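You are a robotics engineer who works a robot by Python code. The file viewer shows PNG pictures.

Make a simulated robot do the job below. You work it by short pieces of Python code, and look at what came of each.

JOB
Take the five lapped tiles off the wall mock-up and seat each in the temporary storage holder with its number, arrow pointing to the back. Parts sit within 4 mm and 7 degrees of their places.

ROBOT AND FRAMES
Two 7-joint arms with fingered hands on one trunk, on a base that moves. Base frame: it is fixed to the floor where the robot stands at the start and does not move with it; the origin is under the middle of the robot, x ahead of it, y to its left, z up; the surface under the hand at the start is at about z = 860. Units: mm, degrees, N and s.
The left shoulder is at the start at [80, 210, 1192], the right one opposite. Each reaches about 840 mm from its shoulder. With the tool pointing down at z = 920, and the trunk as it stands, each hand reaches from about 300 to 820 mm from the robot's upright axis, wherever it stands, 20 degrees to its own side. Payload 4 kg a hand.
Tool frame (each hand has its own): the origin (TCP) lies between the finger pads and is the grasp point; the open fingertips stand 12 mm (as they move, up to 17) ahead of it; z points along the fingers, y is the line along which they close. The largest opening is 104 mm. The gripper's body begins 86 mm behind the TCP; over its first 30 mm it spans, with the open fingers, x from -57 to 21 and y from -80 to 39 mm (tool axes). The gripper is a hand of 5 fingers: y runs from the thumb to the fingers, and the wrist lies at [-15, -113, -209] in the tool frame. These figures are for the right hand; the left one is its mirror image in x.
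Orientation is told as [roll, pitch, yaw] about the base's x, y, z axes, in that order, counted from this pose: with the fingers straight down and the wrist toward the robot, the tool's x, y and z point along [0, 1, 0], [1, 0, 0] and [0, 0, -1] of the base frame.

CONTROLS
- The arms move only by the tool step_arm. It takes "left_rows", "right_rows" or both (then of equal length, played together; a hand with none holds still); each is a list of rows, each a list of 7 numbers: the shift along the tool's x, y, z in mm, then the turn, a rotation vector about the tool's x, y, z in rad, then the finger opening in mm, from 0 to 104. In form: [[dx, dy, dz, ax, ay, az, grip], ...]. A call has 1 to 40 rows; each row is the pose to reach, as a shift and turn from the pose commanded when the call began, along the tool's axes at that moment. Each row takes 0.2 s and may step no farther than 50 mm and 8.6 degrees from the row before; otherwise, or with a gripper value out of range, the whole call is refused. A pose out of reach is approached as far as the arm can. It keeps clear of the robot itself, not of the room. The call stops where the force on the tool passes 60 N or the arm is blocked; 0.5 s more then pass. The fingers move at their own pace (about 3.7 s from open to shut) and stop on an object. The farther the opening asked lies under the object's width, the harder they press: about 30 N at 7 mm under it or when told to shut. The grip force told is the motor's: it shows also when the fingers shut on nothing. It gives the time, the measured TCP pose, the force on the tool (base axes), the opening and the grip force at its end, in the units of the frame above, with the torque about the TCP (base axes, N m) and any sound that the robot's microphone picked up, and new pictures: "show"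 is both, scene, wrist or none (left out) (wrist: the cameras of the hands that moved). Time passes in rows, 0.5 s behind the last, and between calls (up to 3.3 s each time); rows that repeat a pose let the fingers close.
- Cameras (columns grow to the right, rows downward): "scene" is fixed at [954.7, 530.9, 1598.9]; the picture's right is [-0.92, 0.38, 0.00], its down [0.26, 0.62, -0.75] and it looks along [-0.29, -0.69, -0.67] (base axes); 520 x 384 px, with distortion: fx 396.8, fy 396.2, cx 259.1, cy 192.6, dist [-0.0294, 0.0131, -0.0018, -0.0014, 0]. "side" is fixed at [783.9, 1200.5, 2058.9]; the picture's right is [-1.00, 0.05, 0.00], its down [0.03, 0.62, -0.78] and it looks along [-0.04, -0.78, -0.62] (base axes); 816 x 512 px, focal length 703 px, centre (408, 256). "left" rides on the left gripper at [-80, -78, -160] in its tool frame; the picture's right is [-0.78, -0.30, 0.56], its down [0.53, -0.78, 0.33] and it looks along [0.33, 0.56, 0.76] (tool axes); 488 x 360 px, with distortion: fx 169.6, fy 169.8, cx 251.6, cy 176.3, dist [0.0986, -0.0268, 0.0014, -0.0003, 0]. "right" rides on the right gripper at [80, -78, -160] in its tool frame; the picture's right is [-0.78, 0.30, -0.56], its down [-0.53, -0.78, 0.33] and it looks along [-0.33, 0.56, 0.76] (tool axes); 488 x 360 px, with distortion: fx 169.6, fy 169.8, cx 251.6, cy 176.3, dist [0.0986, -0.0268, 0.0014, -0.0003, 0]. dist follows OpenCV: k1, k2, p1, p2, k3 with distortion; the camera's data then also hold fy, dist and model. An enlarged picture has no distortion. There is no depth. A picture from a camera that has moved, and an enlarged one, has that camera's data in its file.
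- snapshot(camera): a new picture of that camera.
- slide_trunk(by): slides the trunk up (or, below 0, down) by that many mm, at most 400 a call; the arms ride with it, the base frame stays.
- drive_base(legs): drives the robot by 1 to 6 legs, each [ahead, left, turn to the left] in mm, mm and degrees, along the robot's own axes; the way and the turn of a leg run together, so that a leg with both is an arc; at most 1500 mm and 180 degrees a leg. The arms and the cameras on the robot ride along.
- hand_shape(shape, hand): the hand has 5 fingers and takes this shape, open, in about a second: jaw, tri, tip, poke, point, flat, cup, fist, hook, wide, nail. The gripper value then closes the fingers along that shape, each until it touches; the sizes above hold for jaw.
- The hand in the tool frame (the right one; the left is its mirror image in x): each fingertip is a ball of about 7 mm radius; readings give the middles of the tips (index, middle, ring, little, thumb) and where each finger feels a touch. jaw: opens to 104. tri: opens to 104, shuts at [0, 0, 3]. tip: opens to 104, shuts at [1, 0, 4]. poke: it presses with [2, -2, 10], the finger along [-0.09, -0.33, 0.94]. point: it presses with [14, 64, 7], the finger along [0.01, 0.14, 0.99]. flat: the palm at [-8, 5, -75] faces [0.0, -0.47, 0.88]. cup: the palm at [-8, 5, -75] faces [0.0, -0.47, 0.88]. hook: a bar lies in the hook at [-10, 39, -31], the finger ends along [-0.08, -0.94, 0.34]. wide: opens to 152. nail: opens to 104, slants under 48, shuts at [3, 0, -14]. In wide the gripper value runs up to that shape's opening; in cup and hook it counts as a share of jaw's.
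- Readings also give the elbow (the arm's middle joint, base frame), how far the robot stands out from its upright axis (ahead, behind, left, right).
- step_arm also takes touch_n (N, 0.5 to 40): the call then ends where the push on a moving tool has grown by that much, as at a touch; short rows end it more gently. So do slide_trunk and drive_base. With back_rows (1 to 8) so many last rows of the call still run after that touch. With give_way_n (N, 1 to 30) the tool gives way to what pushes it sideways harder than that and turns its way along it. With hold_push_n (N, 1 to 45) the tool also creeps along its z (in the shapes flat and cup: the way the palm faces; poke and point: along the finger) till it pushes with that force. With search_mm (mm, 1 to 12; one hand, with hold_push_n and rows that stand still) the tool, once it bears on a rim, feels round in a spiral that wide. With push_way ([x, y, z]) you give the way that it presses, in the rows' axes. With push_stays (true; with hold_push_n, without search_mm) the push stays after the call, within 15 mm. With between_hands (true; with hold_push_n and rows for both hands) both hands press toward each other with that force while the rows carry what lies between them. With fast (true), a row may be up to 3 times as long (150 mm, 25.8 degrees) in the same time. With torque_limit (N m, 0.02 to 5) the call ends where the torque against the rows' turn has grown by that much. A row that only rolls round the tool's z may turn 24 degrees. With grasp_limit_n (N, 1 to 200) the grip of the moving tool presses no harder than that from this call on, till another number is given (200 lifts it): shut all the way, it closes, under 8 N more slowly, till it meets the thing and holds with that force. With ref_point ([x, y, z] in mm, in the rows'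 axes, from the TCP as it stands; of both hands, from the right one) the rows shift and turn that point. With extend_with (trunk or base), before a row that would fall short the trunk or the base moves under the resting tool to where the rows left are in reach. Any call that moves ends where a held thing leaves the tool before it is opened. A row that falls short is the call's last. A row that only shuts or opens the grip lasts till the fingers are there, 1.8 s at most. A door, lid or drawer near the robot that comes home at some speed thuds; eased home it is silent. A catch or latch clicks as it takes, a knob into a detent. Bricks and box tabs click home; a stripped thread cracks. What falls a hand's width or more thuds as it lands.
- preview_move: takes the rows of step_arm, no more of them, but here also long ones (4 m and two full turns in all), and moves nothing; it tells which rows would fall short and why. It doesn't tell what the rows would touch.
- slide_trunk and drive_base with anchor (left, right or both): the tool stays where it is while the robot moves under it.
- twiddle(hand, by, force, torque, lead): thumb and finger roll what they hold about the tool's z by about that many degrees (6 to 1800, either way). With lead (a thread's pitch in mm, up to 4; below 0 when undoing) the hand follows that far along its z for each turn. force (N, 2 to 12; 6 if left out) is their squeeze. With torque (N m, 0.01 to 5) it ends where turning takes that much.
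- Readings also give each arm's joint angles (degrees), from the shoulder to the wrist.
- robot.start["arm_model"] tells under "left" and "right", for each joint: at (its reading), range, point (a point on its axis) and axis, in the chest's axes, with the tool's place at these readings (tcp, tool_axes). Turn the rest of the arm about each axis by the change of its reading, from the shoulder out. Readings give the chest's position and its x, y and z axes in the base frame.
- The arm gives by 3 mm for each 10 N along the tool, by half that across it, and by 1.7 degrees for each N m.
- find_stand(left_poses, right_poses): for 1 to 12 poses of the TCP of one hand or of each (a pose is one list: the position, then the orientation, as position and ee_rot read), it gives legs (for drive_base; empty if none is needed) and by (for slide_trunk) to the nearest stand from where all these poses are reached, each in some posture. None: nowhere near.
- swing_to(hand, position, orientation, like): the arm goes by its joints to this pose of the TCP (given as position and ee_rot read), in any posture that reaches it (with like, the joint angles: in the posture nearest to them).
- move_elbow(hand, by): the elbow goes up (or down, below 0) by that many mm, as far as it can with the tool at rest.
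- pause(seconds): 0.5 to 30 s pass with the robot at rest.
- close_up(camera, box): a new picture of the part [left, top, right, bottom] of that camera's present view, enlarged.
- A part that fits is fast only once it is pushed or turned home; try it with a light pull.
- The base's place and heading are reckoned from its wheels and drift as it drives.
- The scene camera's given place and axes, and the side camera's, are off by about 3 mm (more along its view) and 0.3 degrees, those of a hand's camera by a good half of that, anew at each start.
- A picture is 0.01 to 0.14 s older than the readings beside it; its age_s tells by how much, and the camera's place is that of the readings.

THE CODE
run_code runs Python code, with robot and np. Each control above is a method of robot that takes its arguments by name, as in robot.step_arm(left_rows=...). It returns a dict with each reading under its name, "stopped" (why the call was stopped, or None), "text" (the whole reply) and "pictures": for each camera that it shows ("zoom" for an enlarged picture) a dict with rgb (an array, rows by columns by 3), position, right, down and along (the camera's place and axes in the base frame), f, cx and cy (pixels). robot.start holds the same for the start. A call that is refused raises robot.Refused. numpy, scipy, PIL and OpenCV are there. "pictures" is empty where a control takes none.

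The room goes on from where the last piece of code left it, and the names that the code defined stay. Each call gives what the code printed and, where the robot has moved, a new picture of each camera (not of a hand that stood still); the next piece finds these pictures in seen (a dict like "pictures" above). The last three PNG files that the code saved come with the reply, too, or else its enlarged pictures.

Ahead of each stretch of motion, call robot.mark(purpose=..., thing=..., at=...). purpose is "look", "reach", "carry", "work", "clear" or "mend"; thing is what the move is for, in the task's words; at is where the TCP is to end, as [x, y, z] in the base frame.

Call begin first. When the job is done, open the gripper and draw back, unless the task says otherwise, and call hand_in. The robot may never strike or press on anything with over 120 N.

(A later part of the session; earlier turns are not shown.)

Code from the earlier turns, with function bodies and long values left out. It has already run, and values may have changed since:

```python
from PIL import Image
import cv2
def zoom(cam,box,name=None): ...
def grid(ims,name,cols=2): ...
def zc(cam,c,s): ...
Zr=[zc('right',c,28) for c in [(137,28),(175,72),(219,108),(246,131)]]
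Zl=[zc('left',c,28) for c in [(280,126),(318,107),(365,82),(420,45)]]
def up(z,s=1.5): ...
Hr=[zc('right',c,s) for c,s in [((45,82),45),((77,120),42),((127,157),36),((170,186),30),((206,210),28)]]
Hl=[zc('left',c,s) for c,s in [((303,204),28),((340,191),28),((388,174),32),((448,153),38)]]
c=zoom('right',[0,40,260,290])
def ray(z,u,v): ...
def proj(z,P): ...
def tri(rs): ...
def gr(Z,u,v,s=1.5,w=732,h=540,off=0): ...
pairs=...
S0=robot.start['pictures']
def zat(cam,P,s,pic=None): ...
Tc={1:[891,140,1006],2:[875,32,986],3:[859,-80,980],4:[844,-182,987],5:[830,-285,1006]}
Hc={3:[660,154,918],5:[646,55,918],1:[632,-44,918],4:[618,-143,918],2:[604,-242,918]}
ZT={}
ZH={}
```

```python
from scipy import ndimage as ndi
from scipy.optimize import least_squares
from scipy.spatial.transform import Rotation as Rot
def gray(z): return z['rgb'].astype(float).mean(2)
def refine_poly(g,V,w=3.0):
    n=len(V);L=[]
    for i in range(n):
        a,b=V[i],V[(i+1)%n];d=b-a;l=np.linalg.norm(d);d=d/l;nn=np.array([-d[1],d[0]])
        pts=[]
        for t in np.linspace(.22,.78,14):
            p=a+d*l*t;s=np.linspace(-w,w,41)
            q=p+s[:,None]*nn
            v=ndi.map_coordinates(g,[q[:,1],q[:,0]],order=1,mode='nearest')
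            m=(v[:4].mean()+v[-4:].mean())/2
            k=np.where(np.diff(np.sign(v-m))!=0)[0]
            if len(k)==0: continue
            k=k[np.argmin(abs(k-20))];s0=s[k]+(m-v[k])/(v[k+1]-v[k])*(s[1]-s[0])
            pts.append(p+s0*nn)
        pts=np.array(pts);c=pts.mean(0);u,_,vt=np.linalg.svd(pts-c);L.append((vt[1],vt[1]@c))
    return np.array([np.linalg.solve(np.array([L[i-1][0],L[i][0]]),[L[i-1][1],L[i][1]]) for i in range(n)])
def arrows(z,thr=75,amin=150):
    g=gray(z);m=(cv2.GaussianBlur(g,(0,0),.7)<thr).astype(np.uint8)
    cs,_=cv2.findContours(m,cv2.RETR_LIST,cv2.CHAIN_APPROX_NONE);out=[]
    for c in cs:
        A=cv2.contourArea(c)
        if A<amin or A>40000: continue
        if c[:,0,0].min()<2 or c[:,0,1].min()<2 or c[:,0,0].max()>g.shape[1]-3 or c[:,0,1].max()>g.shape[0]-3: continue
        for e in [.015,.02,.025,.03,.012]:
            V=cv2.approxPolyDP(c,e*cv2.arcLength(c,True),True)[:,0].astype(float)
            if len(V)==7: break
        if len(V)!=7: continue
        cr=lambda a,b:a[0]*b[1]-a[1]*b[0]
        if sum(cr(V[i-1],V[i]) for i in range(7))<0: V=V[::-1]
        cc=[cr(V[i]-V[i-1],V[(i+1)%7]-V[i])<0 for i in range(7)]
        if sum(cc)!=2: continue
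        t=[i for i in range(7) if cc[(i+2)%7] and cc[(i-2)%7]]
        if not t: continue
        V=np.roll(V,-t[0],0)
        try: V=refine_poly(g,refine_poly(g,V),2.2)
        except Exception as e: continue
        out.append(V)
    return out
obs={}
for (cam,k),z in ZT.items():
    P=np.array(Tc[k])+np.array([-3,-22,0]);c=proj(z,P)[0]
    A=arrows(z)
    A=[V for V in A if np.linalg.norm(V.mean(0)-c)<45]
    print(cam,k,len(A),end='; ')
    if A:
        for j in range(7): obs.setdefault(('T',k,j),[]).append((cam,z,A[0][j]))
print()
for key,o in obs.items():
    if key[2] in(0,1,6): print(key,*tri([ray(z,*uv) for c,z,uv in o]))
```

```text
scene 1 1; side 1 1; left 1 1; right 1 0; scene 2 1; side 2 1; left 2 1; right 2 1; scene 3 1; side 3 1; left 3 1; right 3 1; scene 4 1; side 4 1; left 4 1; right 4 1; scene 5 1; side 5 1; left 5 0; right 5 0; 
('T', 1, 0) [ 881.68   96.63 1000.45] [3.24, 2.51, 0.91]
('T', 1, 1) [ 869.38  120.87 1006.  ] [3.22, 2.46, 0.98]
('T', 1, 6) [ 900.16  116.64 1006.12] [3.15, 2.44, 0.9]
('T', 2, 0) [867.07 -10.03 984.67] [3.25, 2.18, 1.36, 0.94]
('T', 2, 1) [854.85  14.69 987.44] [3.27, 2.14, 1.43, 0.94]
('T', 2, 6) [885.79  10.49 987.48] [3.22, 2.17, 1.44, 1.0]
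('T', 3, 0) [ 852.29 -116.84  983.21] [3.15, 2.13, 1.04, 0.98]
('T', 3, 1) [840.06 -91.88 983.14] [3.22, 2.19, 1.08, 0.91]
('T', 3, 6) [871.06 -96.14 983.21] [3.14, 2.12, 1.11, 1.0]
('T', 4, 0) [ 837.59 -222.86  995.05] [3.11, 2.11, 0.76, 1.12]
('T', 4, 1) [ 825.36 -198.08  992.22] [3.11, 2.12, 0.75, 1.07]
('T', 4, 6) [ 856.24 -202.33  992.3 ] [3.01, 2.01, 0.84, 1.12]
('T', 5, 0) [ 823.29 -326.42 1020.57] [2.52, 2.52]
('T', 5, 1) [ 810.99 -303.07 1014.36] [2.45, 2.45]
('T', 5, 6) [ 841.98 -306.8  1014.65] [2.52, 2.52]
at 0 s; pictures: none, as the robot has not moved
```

```python
def onplane(z,u,v,zz):
    o,d=ray(z,u,v);return o+d*(zz-o[2])/d[2]
pl=onplane(ZH['scene',3],415,145,866);print(pl)
ZL={}
for i,k in enumerate([3,5,1,4,2]):
    P=pl+i*np.array([-14,-99,0])
    for cam,s in [('scene',43),('side',68),('left',40),('right',40)]:
        c=proj(S0[cam],P)[0]
        if not(3<c[0]<S0[cam]['rgb'].shape[1]-3): continue
        z=zat(cam,P,s);ZL[cam,k]=z;c=proj(z,P)[0]
        A=[V for V in arrows(z,thr=90) if np.linalg.norm(V.mean(0)-c)<50]
        print(cam,k,len(A),end='; ')
        if A:
            for j in range(7): obs.setdefault(('L',k,j),[]).append((cam,z,A[0][j]))
cams=['scene','side','left','right']
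def corr(z,x):
    # x: shift and rotation in the camera's own axes
    R=np.c_[z['right'],z['down'],z['along']]
    u,_,vt=np.linalg.svd(R);R=u@vt
    R2=R@Rot.from_rotvec(np.radians(x[3:])).as_matrix()
    o=dict(z);o['position']=z['position']+R@x[:3];o['right'],o['down'],o['along']=R2.T
    return o
sig={'scene':[2,2,3.5,.25,.25,.25],'side':[2,2,3.5,.25,.25,.25],'left':[1.1,1.1,2,.15,.15,.15],'right':[1.1,1.1,2,.15,.15,.15]}
keys=[k for k in obs if len(obs[k])>=2]
def ba(x,ret=False):
    X={c:x[6*i:6*i+6] for i,c in enumerate(cams)};r=[];PP={};cache={}
    for k in keys:
        rs=[]
        for c,z,uv in obs[k]:
            if id(z) not in cache: cache[id(z)]=corr(z,X[c])
            rs.append(ray(cache[id(z)],*uv))
        p,_=tri(rs);PP[k]=p
        for o,d in rs: r+=list(np.cross(p-o,d)/0.15)
    if ret: return X,PP,np.array(r)*.15
    for c in cams: r+=list(X[c]/sig[c])
    return np.array(r)
sol=least_squares(ba,np.zeros(24))
CX,PP,res=ba(sol.x,True)
print('\nrms',res.std(),abs(res).max());print(CX)
for k in PP:
    if k[2] in (0,1,6,3,4): print(k,PP[k])
```

```text
[574.26 129.59 866.  ]
scene 3 1; side 3 1; left 3 1; scene 5 1; side 5 1; left 5 1; right 5 1; scene 1 1; side 1 1; left 1 1; right 1 1; scene 4 2; side 4 1; right 4 1; scene 2 1; side 2 1; right 2 1; 
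rms 1.0253850149700907 8.803710778128448
{'scene': array([ 26.07, -24.38,  98.29,   1.83,   0.94,  -0.63]), 'side': array([ 10.14, -25.39, 222.59,   0.73,   1.1 ,  -0.88]), 'left': array([ 1.16, -3.32, -5.38,  0.23, -0.07, -0.52]), 'right': array([-17.54, -31.52, -27.14,  -0.55,   0.9 ,  -0.15])}
('T', 1, 0) [ 819.44   87.61 1070.18]
('T', 1, 1) [ 809.44  107.74 1074.54]
('T', 1, 3) [ 819.85  119.9  1077.71]
('T', 1, 4) [ 828.52  118.83 1077.74]
('T', 1, 6) [ 834.97  104.53 1074.69]
('T', 2, 0) [ 806.51   -0.59 1059.4 ]
('T', 2, 1) [ 796.48   19.95 1061.49]
('T', 2, 3) [ 806.96   32.3  1062.89]
('T', 2, 4) [ 815.63   31.14 1062.88]
('T', 2, 6) [ 822.22   16.55 1061.38]
('T', 3, 0) [ 793.74  -89.41 1059.42]
('T', 3, 1) [ 783.65  -68.68 1059.2 ]
('T', 3, 3) [ 794.09  -56.34 1059.01]
('T', 3, 4) [ 802.85  -57.5  1058.88]
('T', 3, 6) [ 809.45  -72.18 1059.05]
('T', 4, 0) [ 781.33 -177.54 1070.31]
('T', 4, 1) [ 771.17 -156.92 1067.86]
('T', 4, 3) [ 781.57 -144.67 1065.95]
('T', 4, 4) [ 790.28 -145.87 1065.91]
('T', 4, 6) [ 796.87 -160.46 1067.69]
('T', 5, 0) [ 769.27 -265.52 1091.15]
('T', 5, 1) [ 759.12 -245.15 1086.62]
('T', 5, 3) [ 769.28 -233.8  1082.56]
('T', 5, 4) [ 777.99 -234.95 1082.32]
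('T', 5, 6) [ 784.8  -248.7  1086.01]
('L', 3, 0) [575.48 119.07 969.62]
('L', 3, 1) [564.38 111.65 969.95]
('L', 3, 3) [554.34 118.66 969.79]
('L', 3, 4) [555.21 124.84 969.75]
('L', 3, 6) [566.79 129.03 969.53]
('L', 5, 0) [564.27  38.42 972.65]
('L', 5, 1) [553.18  31.05 972.99]
('L', 5, 3) [543.22  38.07 973.09]
('L', 5, 4) [544.13  44.26 972.98]
('L', 5, 6) [555.61  48.37 972.6 ]
('L', 1, 0) [552.75 -42.25 975.08]
('L', 1, 1) [541.67 -49.59 975.5 ]
('L', 1, 3) [531.77 -42.49 975.68]
('L', 1, 4) [532.64 -36.33 975.53]
('L', 1, 6) [544.16 -32.31 975.13]
('L', 4, 0) [ 537.24 -117.02  974.07]
('L', 4, 1) [ 530.38 -129.93  968.28]
('L', 4, 3) [ 520.94 -123.65  970.32]
('L', 4, 4) [ 519.03 -114.09  975.72]
('L', 4, 6) [ 530.17 -109.4   974.64]
('L', 2, 0) [ 529.24 -203.56  979.52]
('L', 2, 1) [ 518.22 -210.69  980.08]
('L', 2, 3) [ 508.39 -203.43  980.35]
('L', 2, 4) [ 509.29 -197.3   980.23]
('L', 2, 6) [ 520.71 -193.43  979.62]
at 0 s; pictures: 080_zoom.png, 081_zoom.png, 082_zoom.png
```

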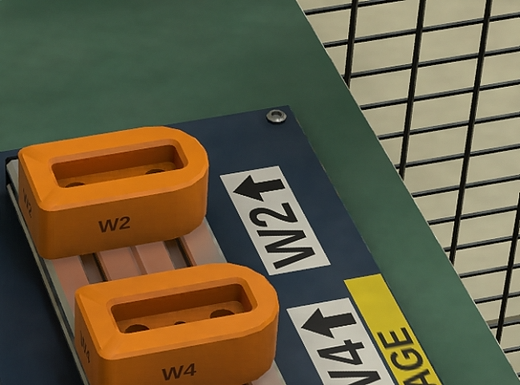

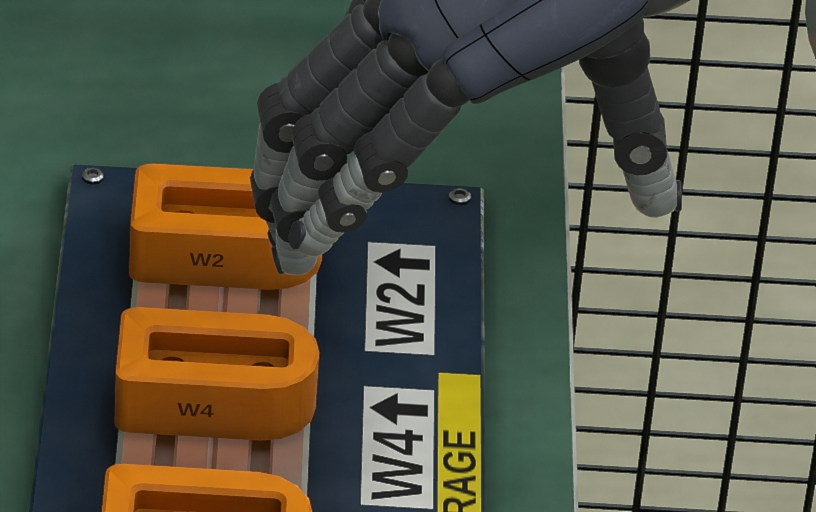

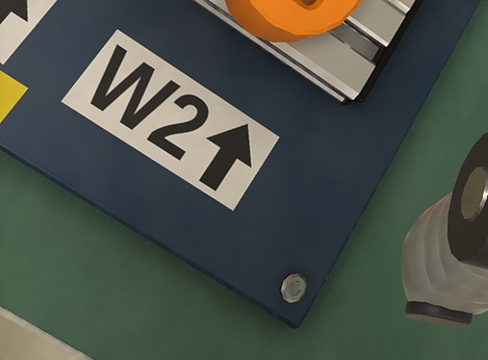

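```python
for j in range(7): obs['L',4,j]=[o for o in obs['L',4,j] if o[0]!='scene']
def ba(x,ret=False):
    X={c:x[6*i:6*i+6] for i,c in enumerate(cams)};r=[];PP={};cache={};m=[]
    for k in keys:
        rs=[]
        for c,z,uv in obs[k]:
            if id(z) not in cache: cache[id(z)]=corr(z,X[c])
            rs.append(ray(cache[id(z)],*uv))
        p,_=tri(rs);PP[k]=p
        for o,d in rs:
            e=np.cross(p-o,d);m+=list(e);r+=list(e/np.linalg.norm(p-o)/0.0003)
    if ret: return X,PP,np.array(m)
    zz=np.array([PP[k][2] for k in keys if k[0]=='L']);r+=list((zz-zz.mean())/.3)
    for c in cams: r+=list(X[c]/sig[c])
    return np.array(r)
sol=least_squares(ba,np.zeros(24))
CX,PP,res=ba(sol.x,True)
print('rms',res.std(),abs(res).max());print(CX)
for k in PP:
    if k[2] in (0,1,6,3,4): print(k,PP[k])
```

```text
rms 0.03529367174242092 0.1467520149051893
{'scene': array([ 0.73,  1.84, -3.06, -0.15,  0.05,  0.07]), 'side': array([ 0.47, -1.01,  1.12,  0.  , -0.01, -0.01]), 'left': array([0.65, 0.07, 1.86, 0.07, 0.05, 0.09]), 'right': array([ 0.56, -0.29, -1.94, -0.03, -0.05, -0.02])}
('T', 1, 0) [881.9   96.76 998.83]
('T', 1, 1) [ 869.6   121.05 1004.43]
('T', 1, 3) [ 882.01  135.41 1008.38]
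('T', 1, 4) [ 892.48  133.96 1008.38]
('T', 1, 6) [ 900.44  116.73 1004.47]
('T', 2, 0) [867.15  -9.21 984.08]
('T', 2, 1) [854.93  15.56 986.89]
('T', 2, 3) [867.41  30.34 988.89]
('T', 2, 4) [877.84  28.87 988.92]
('T', 2, 6) [885.9   11.3  986.91]
('T', 3, 0) [ 852.31 -116.17  982.46]
('T', 3, 1) [840.08 -91.15 982.44]
('T', 3, 3) [852.56 -76.31 982.54]
('T', 3, 4) [863.09 -77.75 982.46]
('T', 3, 6) [871.11 -95.47 982.49]
('T', 4, 0) [ 837.56 -222.41  994.16]
('T', 4, 1) [ 825.33 -197.56  991.36]
('T', 4, 3) [ 837.81 -182.8   989.37]
('T', 4, 4) [ 848.28 -184.25  989.42]
('T', 4, 6) [ 856.23 -201.86  991.44]
('T', 5, 0) [ 823.02 -326.25 1018.89]
('T', 5, 1) [ 810.83 -301.41 1013.7 ]
('T', 5, 3) [ 823.12 -287.79 1009.25]
('T', 5, 4) [ 833.63 -289.3  1009.1 ]
('T', 5, 6) [ 841.79 -305.99 1013.43]
('L', 3, 0) [590.91 138.59 873.56]
('L', 3, 1) [577.56 129.68 873.56]
('L', 3, 3) [565.47 138.27 873.4 ]
('L', 3, 4) [566.52 145.77 873.57]
('L', 3, 6) [580.45 150.75 873.61]
('L', 5, 0) [577.23  40.04 873.65]
('L', 5, 1) [563.82  31.07 873.51]
('L', 5, 3) [551.73  39.65 873.56]
('L', 5, 4) [552.82  47.2  873.66]
('L', 5, 6) [566.72  52.2  873.65]
('L', 1, 0) [563.49 -58.6  873.68]
('L', 1, 1) [550.05 -67.66 873.55]
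('L', 1, 3) [537.99 -59.   873.64]
('L', 1, 4) [539.04 -51.44 873.69]
('L', 1, 6) [553.03 -46.45 873.77]
('L', 4, 0) [ 549.78 -157.18  873.71]
('L', 4, 1) [ 536.36 -166.22  873.53]
('L', 4, 3) [ 524.37 -157.62  873.52]
('L', 4, 4) [ 525.43 -150.08  873.66]
('L', 4, 6) [ 539.36 -145.05  873.84]
('L', 2, 0) [ 536.02 -255.97  873.61]
('L', 2, 1) [ 522.6  -265.01  873.5 ]
('L', 2, 3) [ 510.57 -256.37  873.51]
('L', 2, 4) [ 511.63 -248.82  873.6 ]
('L', 2, 6) [ 525.57 -243.77  873.58]
at 0 s; pictures: none, as the robot has not moved
```

```python
def rect(z,O,ex,ey,w,h,s=6,gridmm=10):
    xs=(np.arange(int(w*s))-w*s/2)/s;ys=-(np.arange(int(h*s))-h*s/2)/s
    X,Y=np.meshgrid(xs,ys);P=O+X.reshape(-1,1)*ex+Y.reshape(-1,1)*ey
    uv=proj(z,P).astype(np.float32).reshape(len(ys),len(xs),2)
    im=cv2.remap(z['rgb'],uv[...,0],uv[...,1],cv2.INTER_CUBIC)
    if gridmm:
        o=im.copy()
        for x in np.arange(-200,201,gridmm):
            c=(255,0,0) if x==0 else (0,255,255)
            cv2.line(o,(int(round(w*s/2+x*s)),0),(int(round(w*s/2+x*s)),len(ys)),c,1)
            cv2.line(o,(0,int(round(h*s/2+x*s))),(len(xs),int(round(h*s/2+x*s))),c,1)
        im=cv2.addWeighted(im,.65,o,.35,0)
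    return im
yaw=-7.92
Rz=lambda a:Rot.from_euler('z',a,degrees=True).as_matrix()
Rx=lambda a:Rot.from_euler('x',a,degrees=True).as_matrix()
Ry=lambda a:Rot.from_euler('y',a,degrees=True).as_matrix()
RG=Rz(yaw);U,V,Wz=RG.T
tilt={1:14,2:7,3:0,4:-7,5:-14}
RT={k:RG@Rx(t) for k,t in tilt.items()}
TO={k:PP['T',k,0]+RT[k][:,1]*42 for k in tilt}
print(TO)
ims=[]
for k in tilt:
    for cam in ['scene','left' if k!=4 else 'right']:
        ims.append(rect(corr(ZT[cam,k],CX[cam]),TO[k],-RT[k][:,1],RT[k][:,0],140,76,5))
grid(ims[:6],'a.png');grid(ims[6:],'b.png')
for k,(r,l) in {'H5':((360,286),(1116,267)),'H1':((1097,269),(375,808)),'H4':((357,809),(1108,802))}.items():
    print(k,*tri([gr([corr(z,CX['right']) for z in Hr],*r,off=1),gr([corr(z,CX['left']) for z in Hl],*l)]))
ims=[rect(corr(ZH[cam,1],CX[cam]),np.array([632,-44,922.]),U,V,110,70,7) for cam in cams]
grid(ims,'c.png')
```

```text
{1: array([ 887.51,  137.12, 1008.99]), 2: array([872.89,  32.08, 989.2 ]), 3: array([858.1 , -74.57, 982.46]), 4: array([ 843.31, -181.12,  989.04]), 5: array([ 828.63, -285.89, 1008.73])}
H5 [645.    55.06 911.02] [0.07, 0.07]
H1 [631.23 -43.64 911.31] [0.08, 0.08]
H4 [ 617.68 -142.33  911.12] [0.02, 0.02]
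at 0 s; pictures: a.png, b.png, c.png
```

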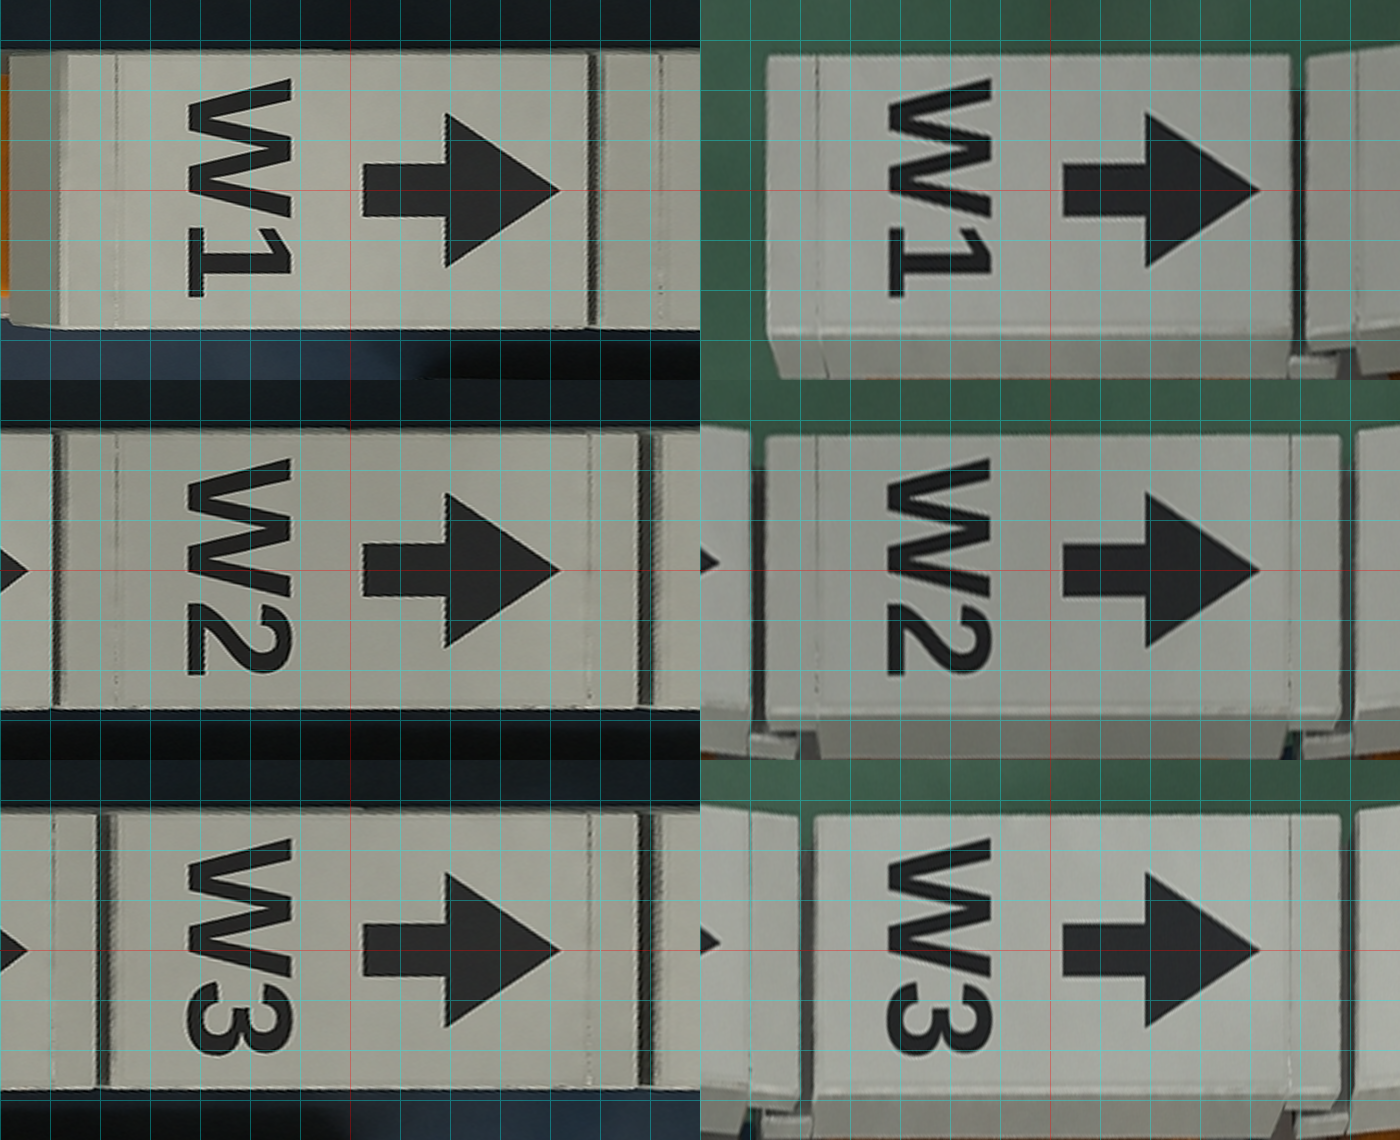

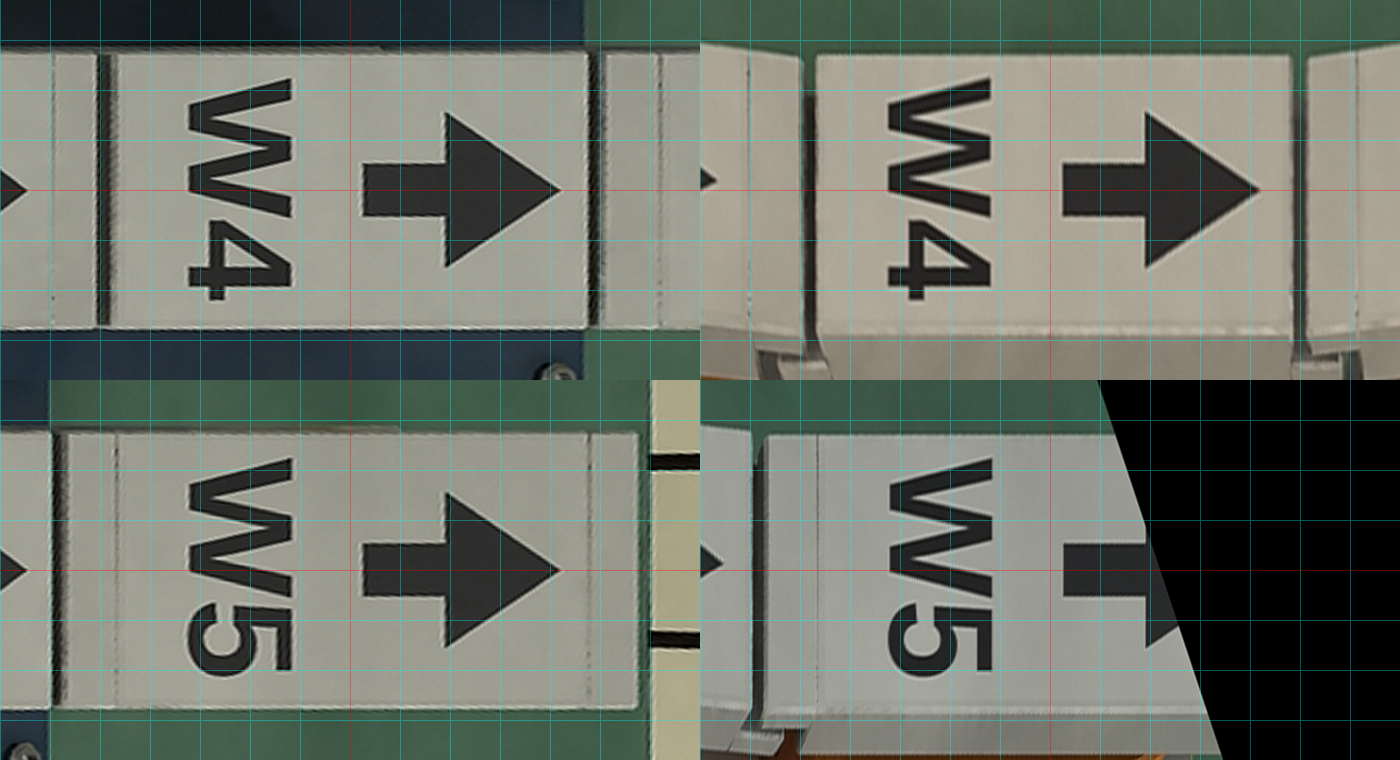

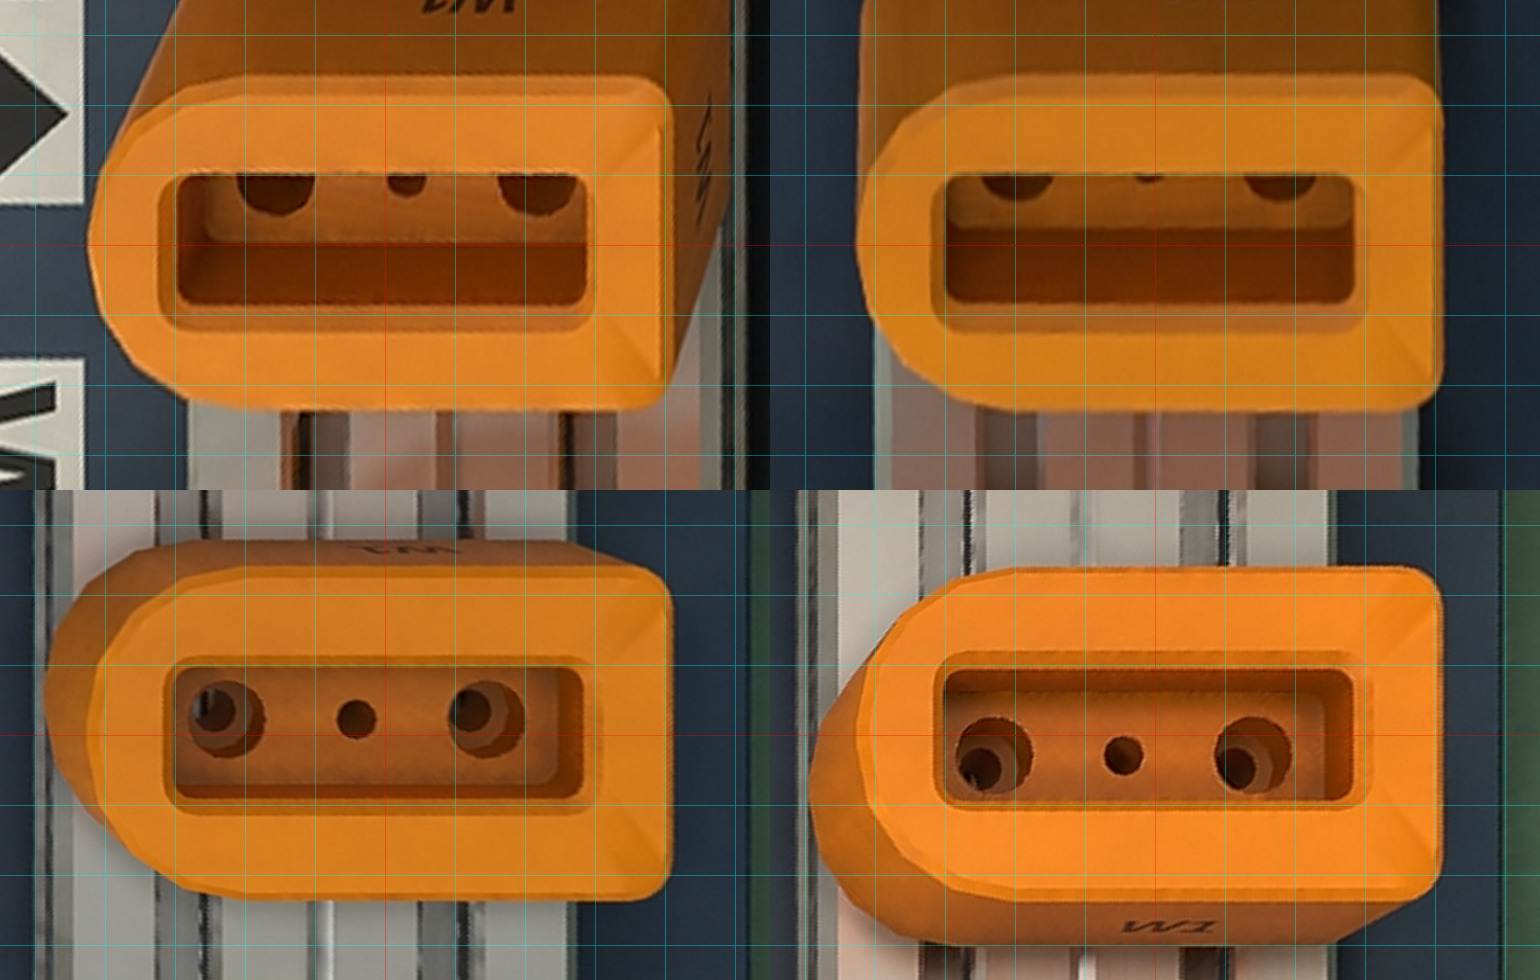

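```python
TO={k:PP['T',k,0]+RT[k][:,1]*41.3 for k in tilt}
ims=[]
for k in [2,3]:
    for cam in ['left','right']:
        ims.append(rect(corr(ZT[cam,k],CX[cam]),TO[k]-28*U-20*RT[k][:,2],-RT[k][:,1],RT[k][:,2],130,76,6))
grid(ims,'a.png')
ims=[]
for k in [2,3]:
    for cam in ['left','right']:
        ims.append(rect(corr(ZT[cam,k],CX[cam]),TO[k]-24*U-20*RT[k][:,2],-RT[k][:,1],RT[k][:,2],130,76,6))
grid(ims,'b.png')
z=zoom('side',[420,60,640,280]);Image.fromarray(up(z,1.8)).save('c.png')
```

```text
at 0 s; pictures: a.png, b.png, c.png
```

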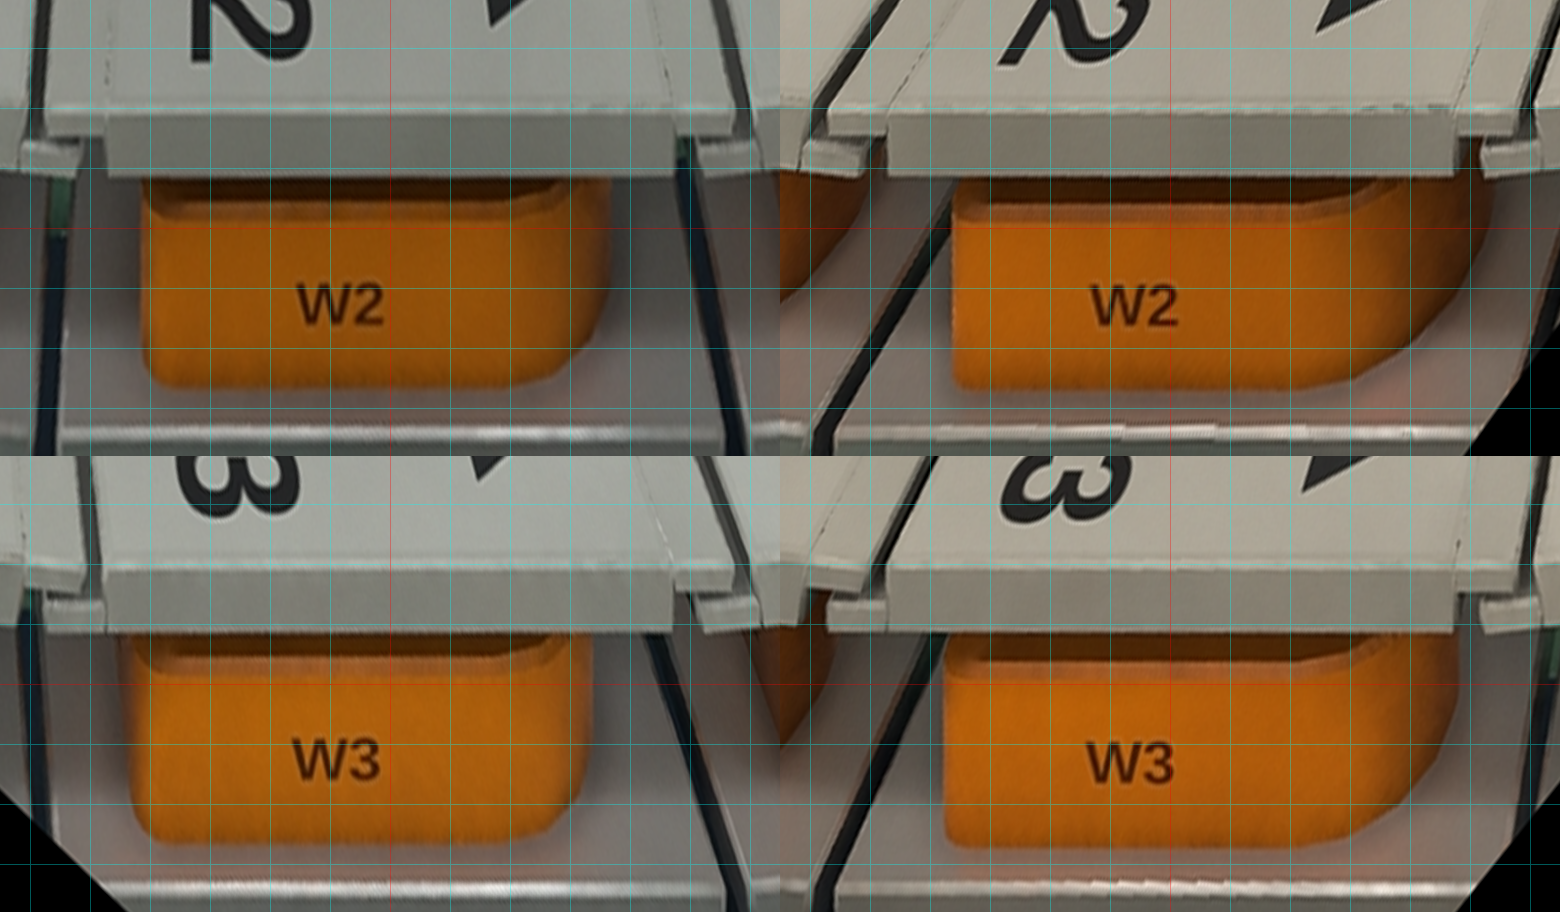

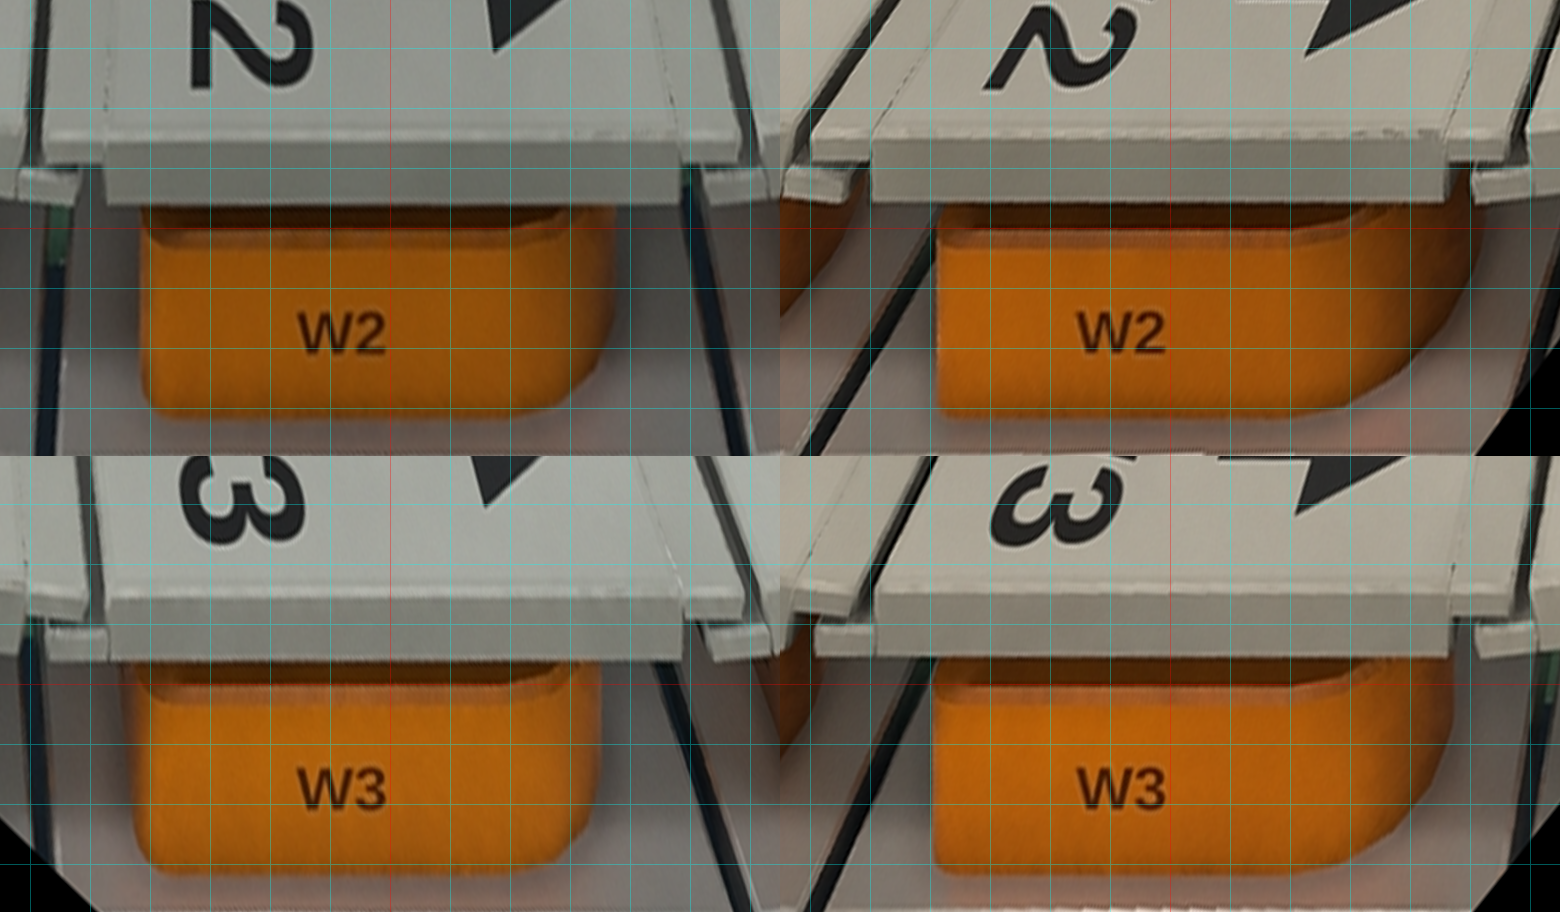

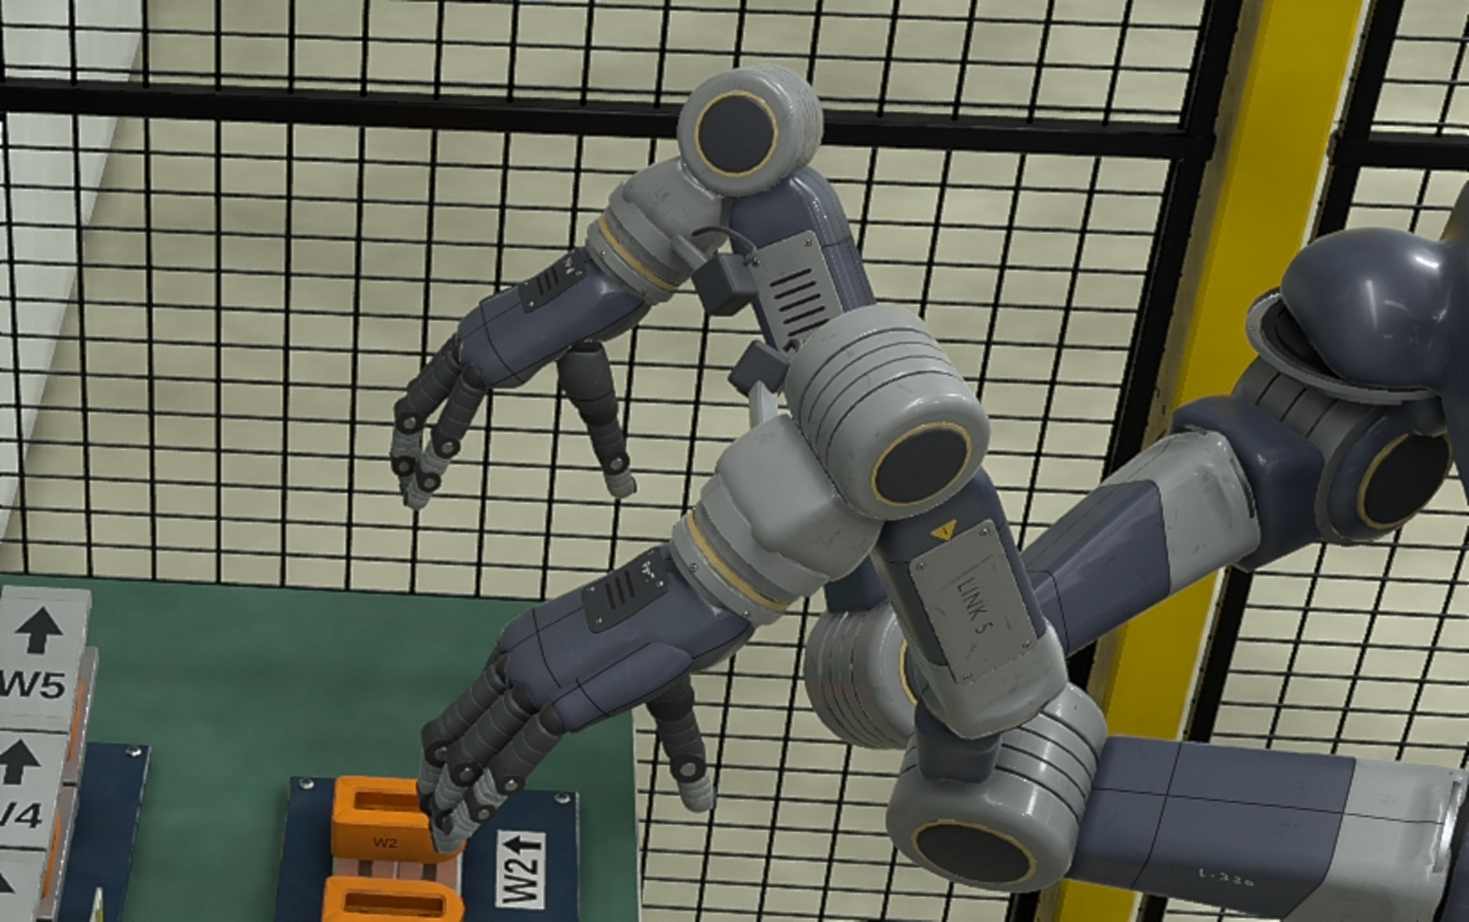

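```python
R0=np.array([[0,1,0],[1,0,0],[0,0,-1.]])
def e2R(e): return Rot.from_euler('xyz',e,degrees=True).as_matrix()@R0
def R2e(R): return Rot.from_matrix(R@R0.T).as_euler('xyz',degrees=True)
HO={k:np.array([631.3,-43.64,945.2])+V*99.6*i for k,i in zip([3,5,1,4,2],[2,1,0,-1,-2])}
RH=Rz(yaw+90)
poses=[list(TO[k])+list(R2e(RT[k]@R0)) for k in tilt]+[list(HO[k])+list(R2e(RH@R0)) for k in tilt]
poses+=[list(TO[1]+60*RT[1][:,2])+list(R2e(RT[1]@R0)),list(HO[2]+[0,0,70])+list(R2e(RH@R0))]
poses=[[float(a) for a in p] for p in poses]
print(np.array(poses))
r=robot.find_stand(right_poses=poses);print(r['text'])
sd=corr(S0['side'],CX['side']);sc=corr(S0['scene'],CX['scene'])
print('table edge',onplane(sd,513,500,865),onplane(sd,507,205,865),'back',onplane(sd,175,480,865),onplane(sd,287,197,865))
for h in [100,200,300]: print('base front',onplane(sd,556,470,h),onplane(sd,597,411,h),onplane(sd,668,411,h),onplane(sd,743,500,h))
z=zoom('side',[480,330,780,512],'a.png');z=zoom('left',[250,230,488,360],'b.png');z=zoom('right',[0,200,280,360],'c.png')
```

```text
[[ 887.42  136.45 1008.82   14.      0.     -7.92]
 [ 872.8    31.39  989.11    7.      0.     -7.92]
 [ 858.    -75.27  982.46    0.      0.     -7.92]
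 [ 843.21 -181.81  989.12   -7.      0.     -7.92]
 [ 828.54 -286.56 1008.9   -14.      0.     -7.92]
 [ 631.3   -43.64  945.2     0.      0.     82.08]
 [ 603.85 -240.94  945.2     0.      0.     82.08]
 [ 658.75  153.66  945.2     0.      0.     82.08]
 [ 617.58 -142.29  945.2     0.      0.     82.08]
 [ 645.02   55.01  945.2     0.      0.     82.08]
 [ 885.42  122.07 1067.04   14.      0.     -7.92]
 [ 603.85 -240.94 1015.2     0.      0.     82.08]]
legs: [[225.0, 150.0, 0.0]]
by: 0.0
table edge [548.27 453.53 865.  ] [ 403.74 -529.51  865.  ] back [1198.28  378.9   865.  ] [1066.22 -604.25  865.  ]
base front [ 240.89 -125.25  100.  ] [  46.59 -356.2   100.  ] [-201.74 -344.34  100.  ] [-317.77   10.07  100.  ]
base front [268.58 -57.65 200.  ] [  84.2  -276.81  200.  ] [-151.46 -265.55  200.  ] [-261.56   70.77  200.  ]
base front [296.27   9.95 300.  ] [ 121.81 -197.43  300.  ] [-101.17 -186.77  300.  ] [-205.35  131.46  300.  ]
at 0 s; pictures: scene, side, a.png, b.png, c.png
```

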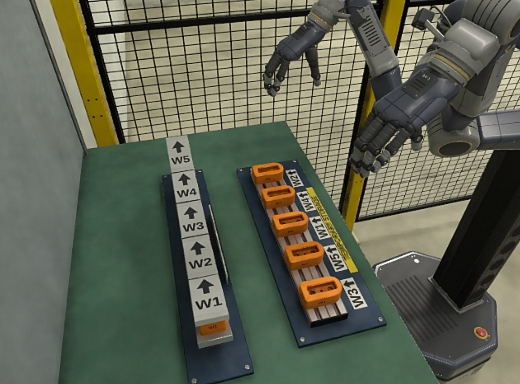

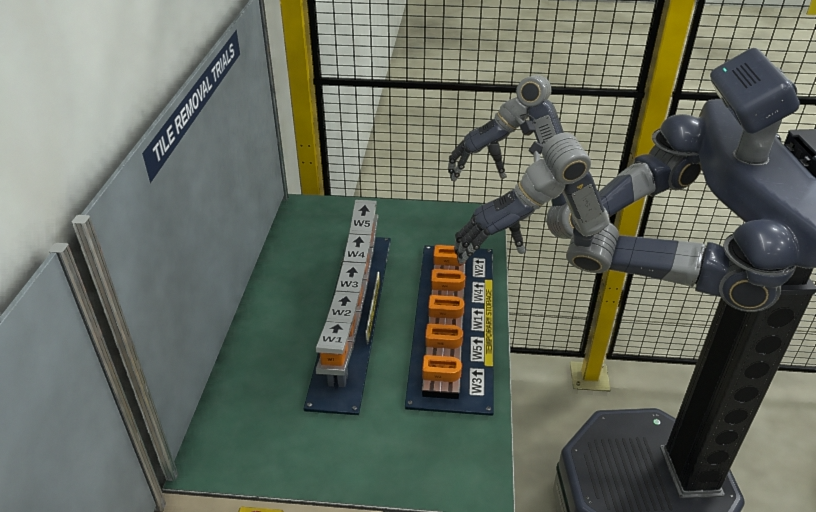

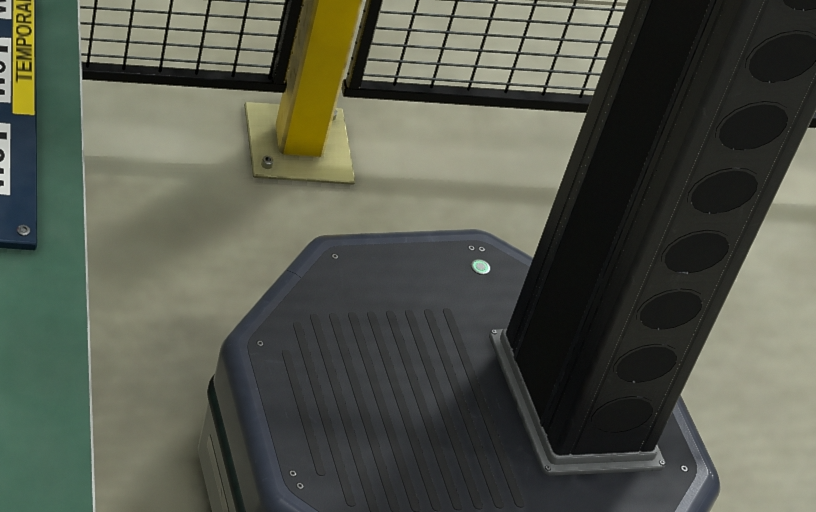

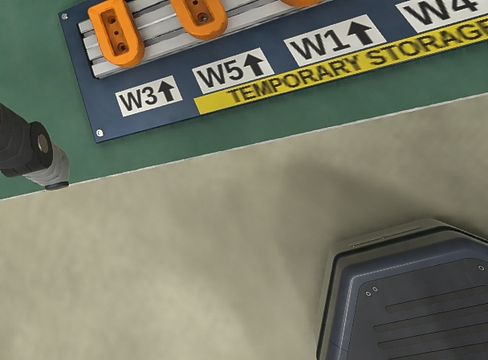

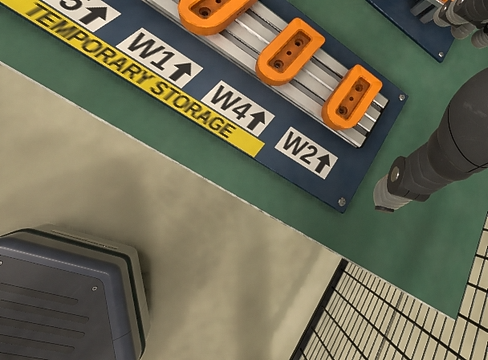

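```python
AM=robot.start['arm_model']['right']
aq=np.array(AM['at']);ap=np.array(AM['point']);aa=np.array(AM['axis']);aa/=np.linalg.norm(aa,axis=1)[:,None];lim=np.array(AM['range'])
def rodr(a,t):
    K=np.array([[0,-a[2],a[1]],[a[2],0,-a[0]],[-a[1],a[0],0]]);return np.eye(3)+np.sin(t)*K+(1-np.cos(t))*K@K
def fk(q):
    R=np.eye(3);t=np.zeros(3);pts=[];ax=[]
    for i in range(7):
        pts.append(R@ap[i]+t);ax.append(R@aa[i])
        Ri=rodr(aa[i],np.radians(q[i]-aq[i]));t=t+R@(ap[i]-Ri@ap[i]);R=R@Ri
    return R@np.array(AM['tcp'])+t,R@np.array(AM['tool_axes']).T,np.array(pts),np.array(ax)
def ik(p,R,q,n=60):
    q=q.copy();mid=lim.mean(1);hw=(lim[:,1]-lim[:,0])/2
    for it in range(n):
        pp,RR,pts,ax=fk(q)
        E=R@RR.T;w=cv2.Rodrigues(E)[0].ravel()
        e=np.r_[(p-pp)/300,w];J=np.r_[np.cross(ax,pp-pts).T/300,ax.T]
        Ji=J.T@np.linalg.inv(J@J.T+1e-3*np.eye(6))
        g=-((q-mid)/hw)**7*.5*(it<n-8)
        dq=Ji@e+(np.eye(7)-Ji@J)@g;dq*=min(1,.3/abs(dq).max())
        q=np.clip(q+np.degrees(dq),lim[:,0],lim[:,1])
    return q,np.linalg.norm(e[:3])*300+np.linalg.norm(e[3:])*100
out=[]
for hd in [0,-8,10]:
  for by in [150,220,290]:
    bx=482+by*.147-280-(25 if hd==-8 else 35)
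    for dz in [0,80,160,240]:
        Rb=Rz(hd);c=np.array([bx+6,by,1192.6+dz]);ms=[];es=[]
        for p in poses:
            q,e=ik(Rb.T@(np.array(p[:3])-c),Rb.T@e2R(p[3:]),aq,40)
            ms.append(np.minimum(q-lim[:,0],lim[:,1]-q).min());es.append(e)
        print(hd,round(bx),by,dz,'err',round(max(es),1),np.round(ms).astype(int))
```

```text
code13:20: RuntimeWarning: divide by zero encountered in scalar divide
  dq=Ji@e+(np.eye(7)-Ji@J)@g;dq*=min(1,.3/abs(dq).max())
0 189 150 0 err 0.0 [44 41 40 39 40 16 12 20 14 18 39  8]
0 189 150 80 err 45.6 [50 49 47 46 47  0 10  9  9  1 45 11]
0 189 150 160 err 27.2 [44 53 57 56 56  6  0 22  0 13 51  8]
0 189 150 240 err 16.8 [31 41 46 48 47 17  8 34 11 25 44  0]
0 199 220 0 err 0.0 [41 39 38 39 41 15 10 19 12 16 36  6]
0 199 220 80 err 23.3 [48 46 45 46 48  5  6  3 10  0 42 11]
0 199 220 160 err 22.3 [54 56 55 56 50  2  0 15  0  8 50  3]
0 199 220 240 err 11.9 [43 47 47 45 39 12 11 27  9 19 53  0]
0 210 290 0 err 0.0 [38 37 37 39 43 13  5 17 12 15 34  1]
0 210 290 80 err 50.8 [44 43 44 46 44 11  0  0  9  0 39  6]
0 210 290 160 err 29.3 [54 53 54 49 38  0  3 10  0  4 46  0]
0 210 290 240 err 50.8 [49 48 45 37 24  9  0 21  9 14 56  5]
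-8 199 150 0 err 0.0 [43 43 41 40 41 16 13 16 14 18 41  8]
-8 199 150 80 err 27.5 [42 51 48 48 48  0  6 12  0  3 46 13]
-8 199 150 160 err 13.5 [35 45 51 53 52  8  0 24  2 14 43  0]
-8 199 150 240 err 3.9 [19 32 39 42 41 18 11 36 12 26 34  0]
-8 209 220 0 err 0.0 [42 40 39 40 42 15 10 19 13 17 37  6]
-8 209 220 80 err 81.6 [50 48 47 47 50  0  1  5  6  0 44 10]
-8 209 220 160 err 12.4 [46 51 53 51 45  4  0 17  0  9 52  0]
-8 209 220 240 err 0.0 [34 39 41 39 33 14 13 29 11 20 45  0]
-8 220 290 0 err 0.0 [39 38 38 40 41 14  4 17 11 15 35  1]
-8 220 290 80 err 47.4 [46 45 46 48 39  4  0  1  4  0 40  4]
-8 220 290 160 err 24.8 [52 53 51 44 32  0  5 11  0  5 48  0]
-8 220 290 240 err 92.2 [41 42 38 31 16 11  0 23 11 15 51  7]
10 189 150 0 err 0.0 [41 39 38 38 38 15  6 21  9 17 37  8]
10 189 150 80 err 38.2 [48 45 44 43 44  0  3  6  7  0 42  5]
10 189 150 160 err 47.7 [58 55 54 53 53  4  0 19  0 11 50  3]
10 189 150 240 err 35.3 [47 54 58 58 56 14  6 32  8 23 58  0]
10 199 220 0 err 0.0 [38 37 37 37 39 11  7 18  6 15 35  6]
10 199 220 80 err 48.4 [44 43 42 43 45  9  4  1  3  0 39  6]
10 199 220 160 err 41.7 [54 52 51 52 54  0  0 14  0  6 46  5]
10 199 220 240 err 30.6 [56 58 58 54 47  9  8 25  6 16 56  0]
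10 210 290 0 err 0.0 [36 35 35 37 40  7  6 16  6 13 33  1]
10 210 290 80 err 23.5 [41 40 41 43 47  4  0  0  3  9 36  6]
10 210 290 160 err 49.4 [49 49 50 52 45  0  0  8  0  1 42  0]
10 210 290 240 err 0.0 [60 59 54 46 34  6  2 19  6 11 51  2]
at 0 s; pictures: none, as the robot has not moved
```

```python
def rows_from(p0,Rc,pl):
    return [[float(x) for x in list(Rc.T@(p-p0))+list(Rot.from_matrix(Rc.T@R).as_rotvec())+[g]] for p,R,g in pl]
p0=np.array(robot.start['right_position']);Rs=e2R(robot.start['right_ee_rot'])
for (bx,by,dz) in [(100,100,0),(140,120,0),(160,150,0),(140,120,-60),(180,150,0)]:
    c=np.array([bx+6,by,1192.6+dz]);print('==',bx,by,dz)
    for p in poses:
        q,e=ik(np.array(p[:3])-c,e2R(p[3:]),aq,50)
        if (bx,dz) in[(140,0),(140,-60)]: print(np.round(q),round(e,1),np.round(fk(q)[2][3]+c))
    s=np.array([bx,by,dz])
    pl=[]
    for k in [2,1,3,5,4]:
        n=RT[k][:,2];Rg=RT[k]@R0;Rp=RH@R0
        pl+=[(TO[k]+60*n-s,Rg,80),(TO[k]-s,Rg,60),(TO[k]+60*n-s,Rg,60),(HO[k]+[0,0,70]-s,Rp,60),(HO[k]-s,Rp,60),(HO[k]+[0,0,70]-s,Rp,70)]
    r=robot.preview_move(right_rows=rows_from(p0,Rs,pl));print(r['text'])
```

```text
== 100 100 0
Traceback (most recent call last):
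  File "code14", line 15, in <module>
    r=robot.preview_move(right_rows=rows_from(p0,Rs,pl));print(r['text'])
Refused: row 25 goes too far
at 0 s; pictures: scene, side
```

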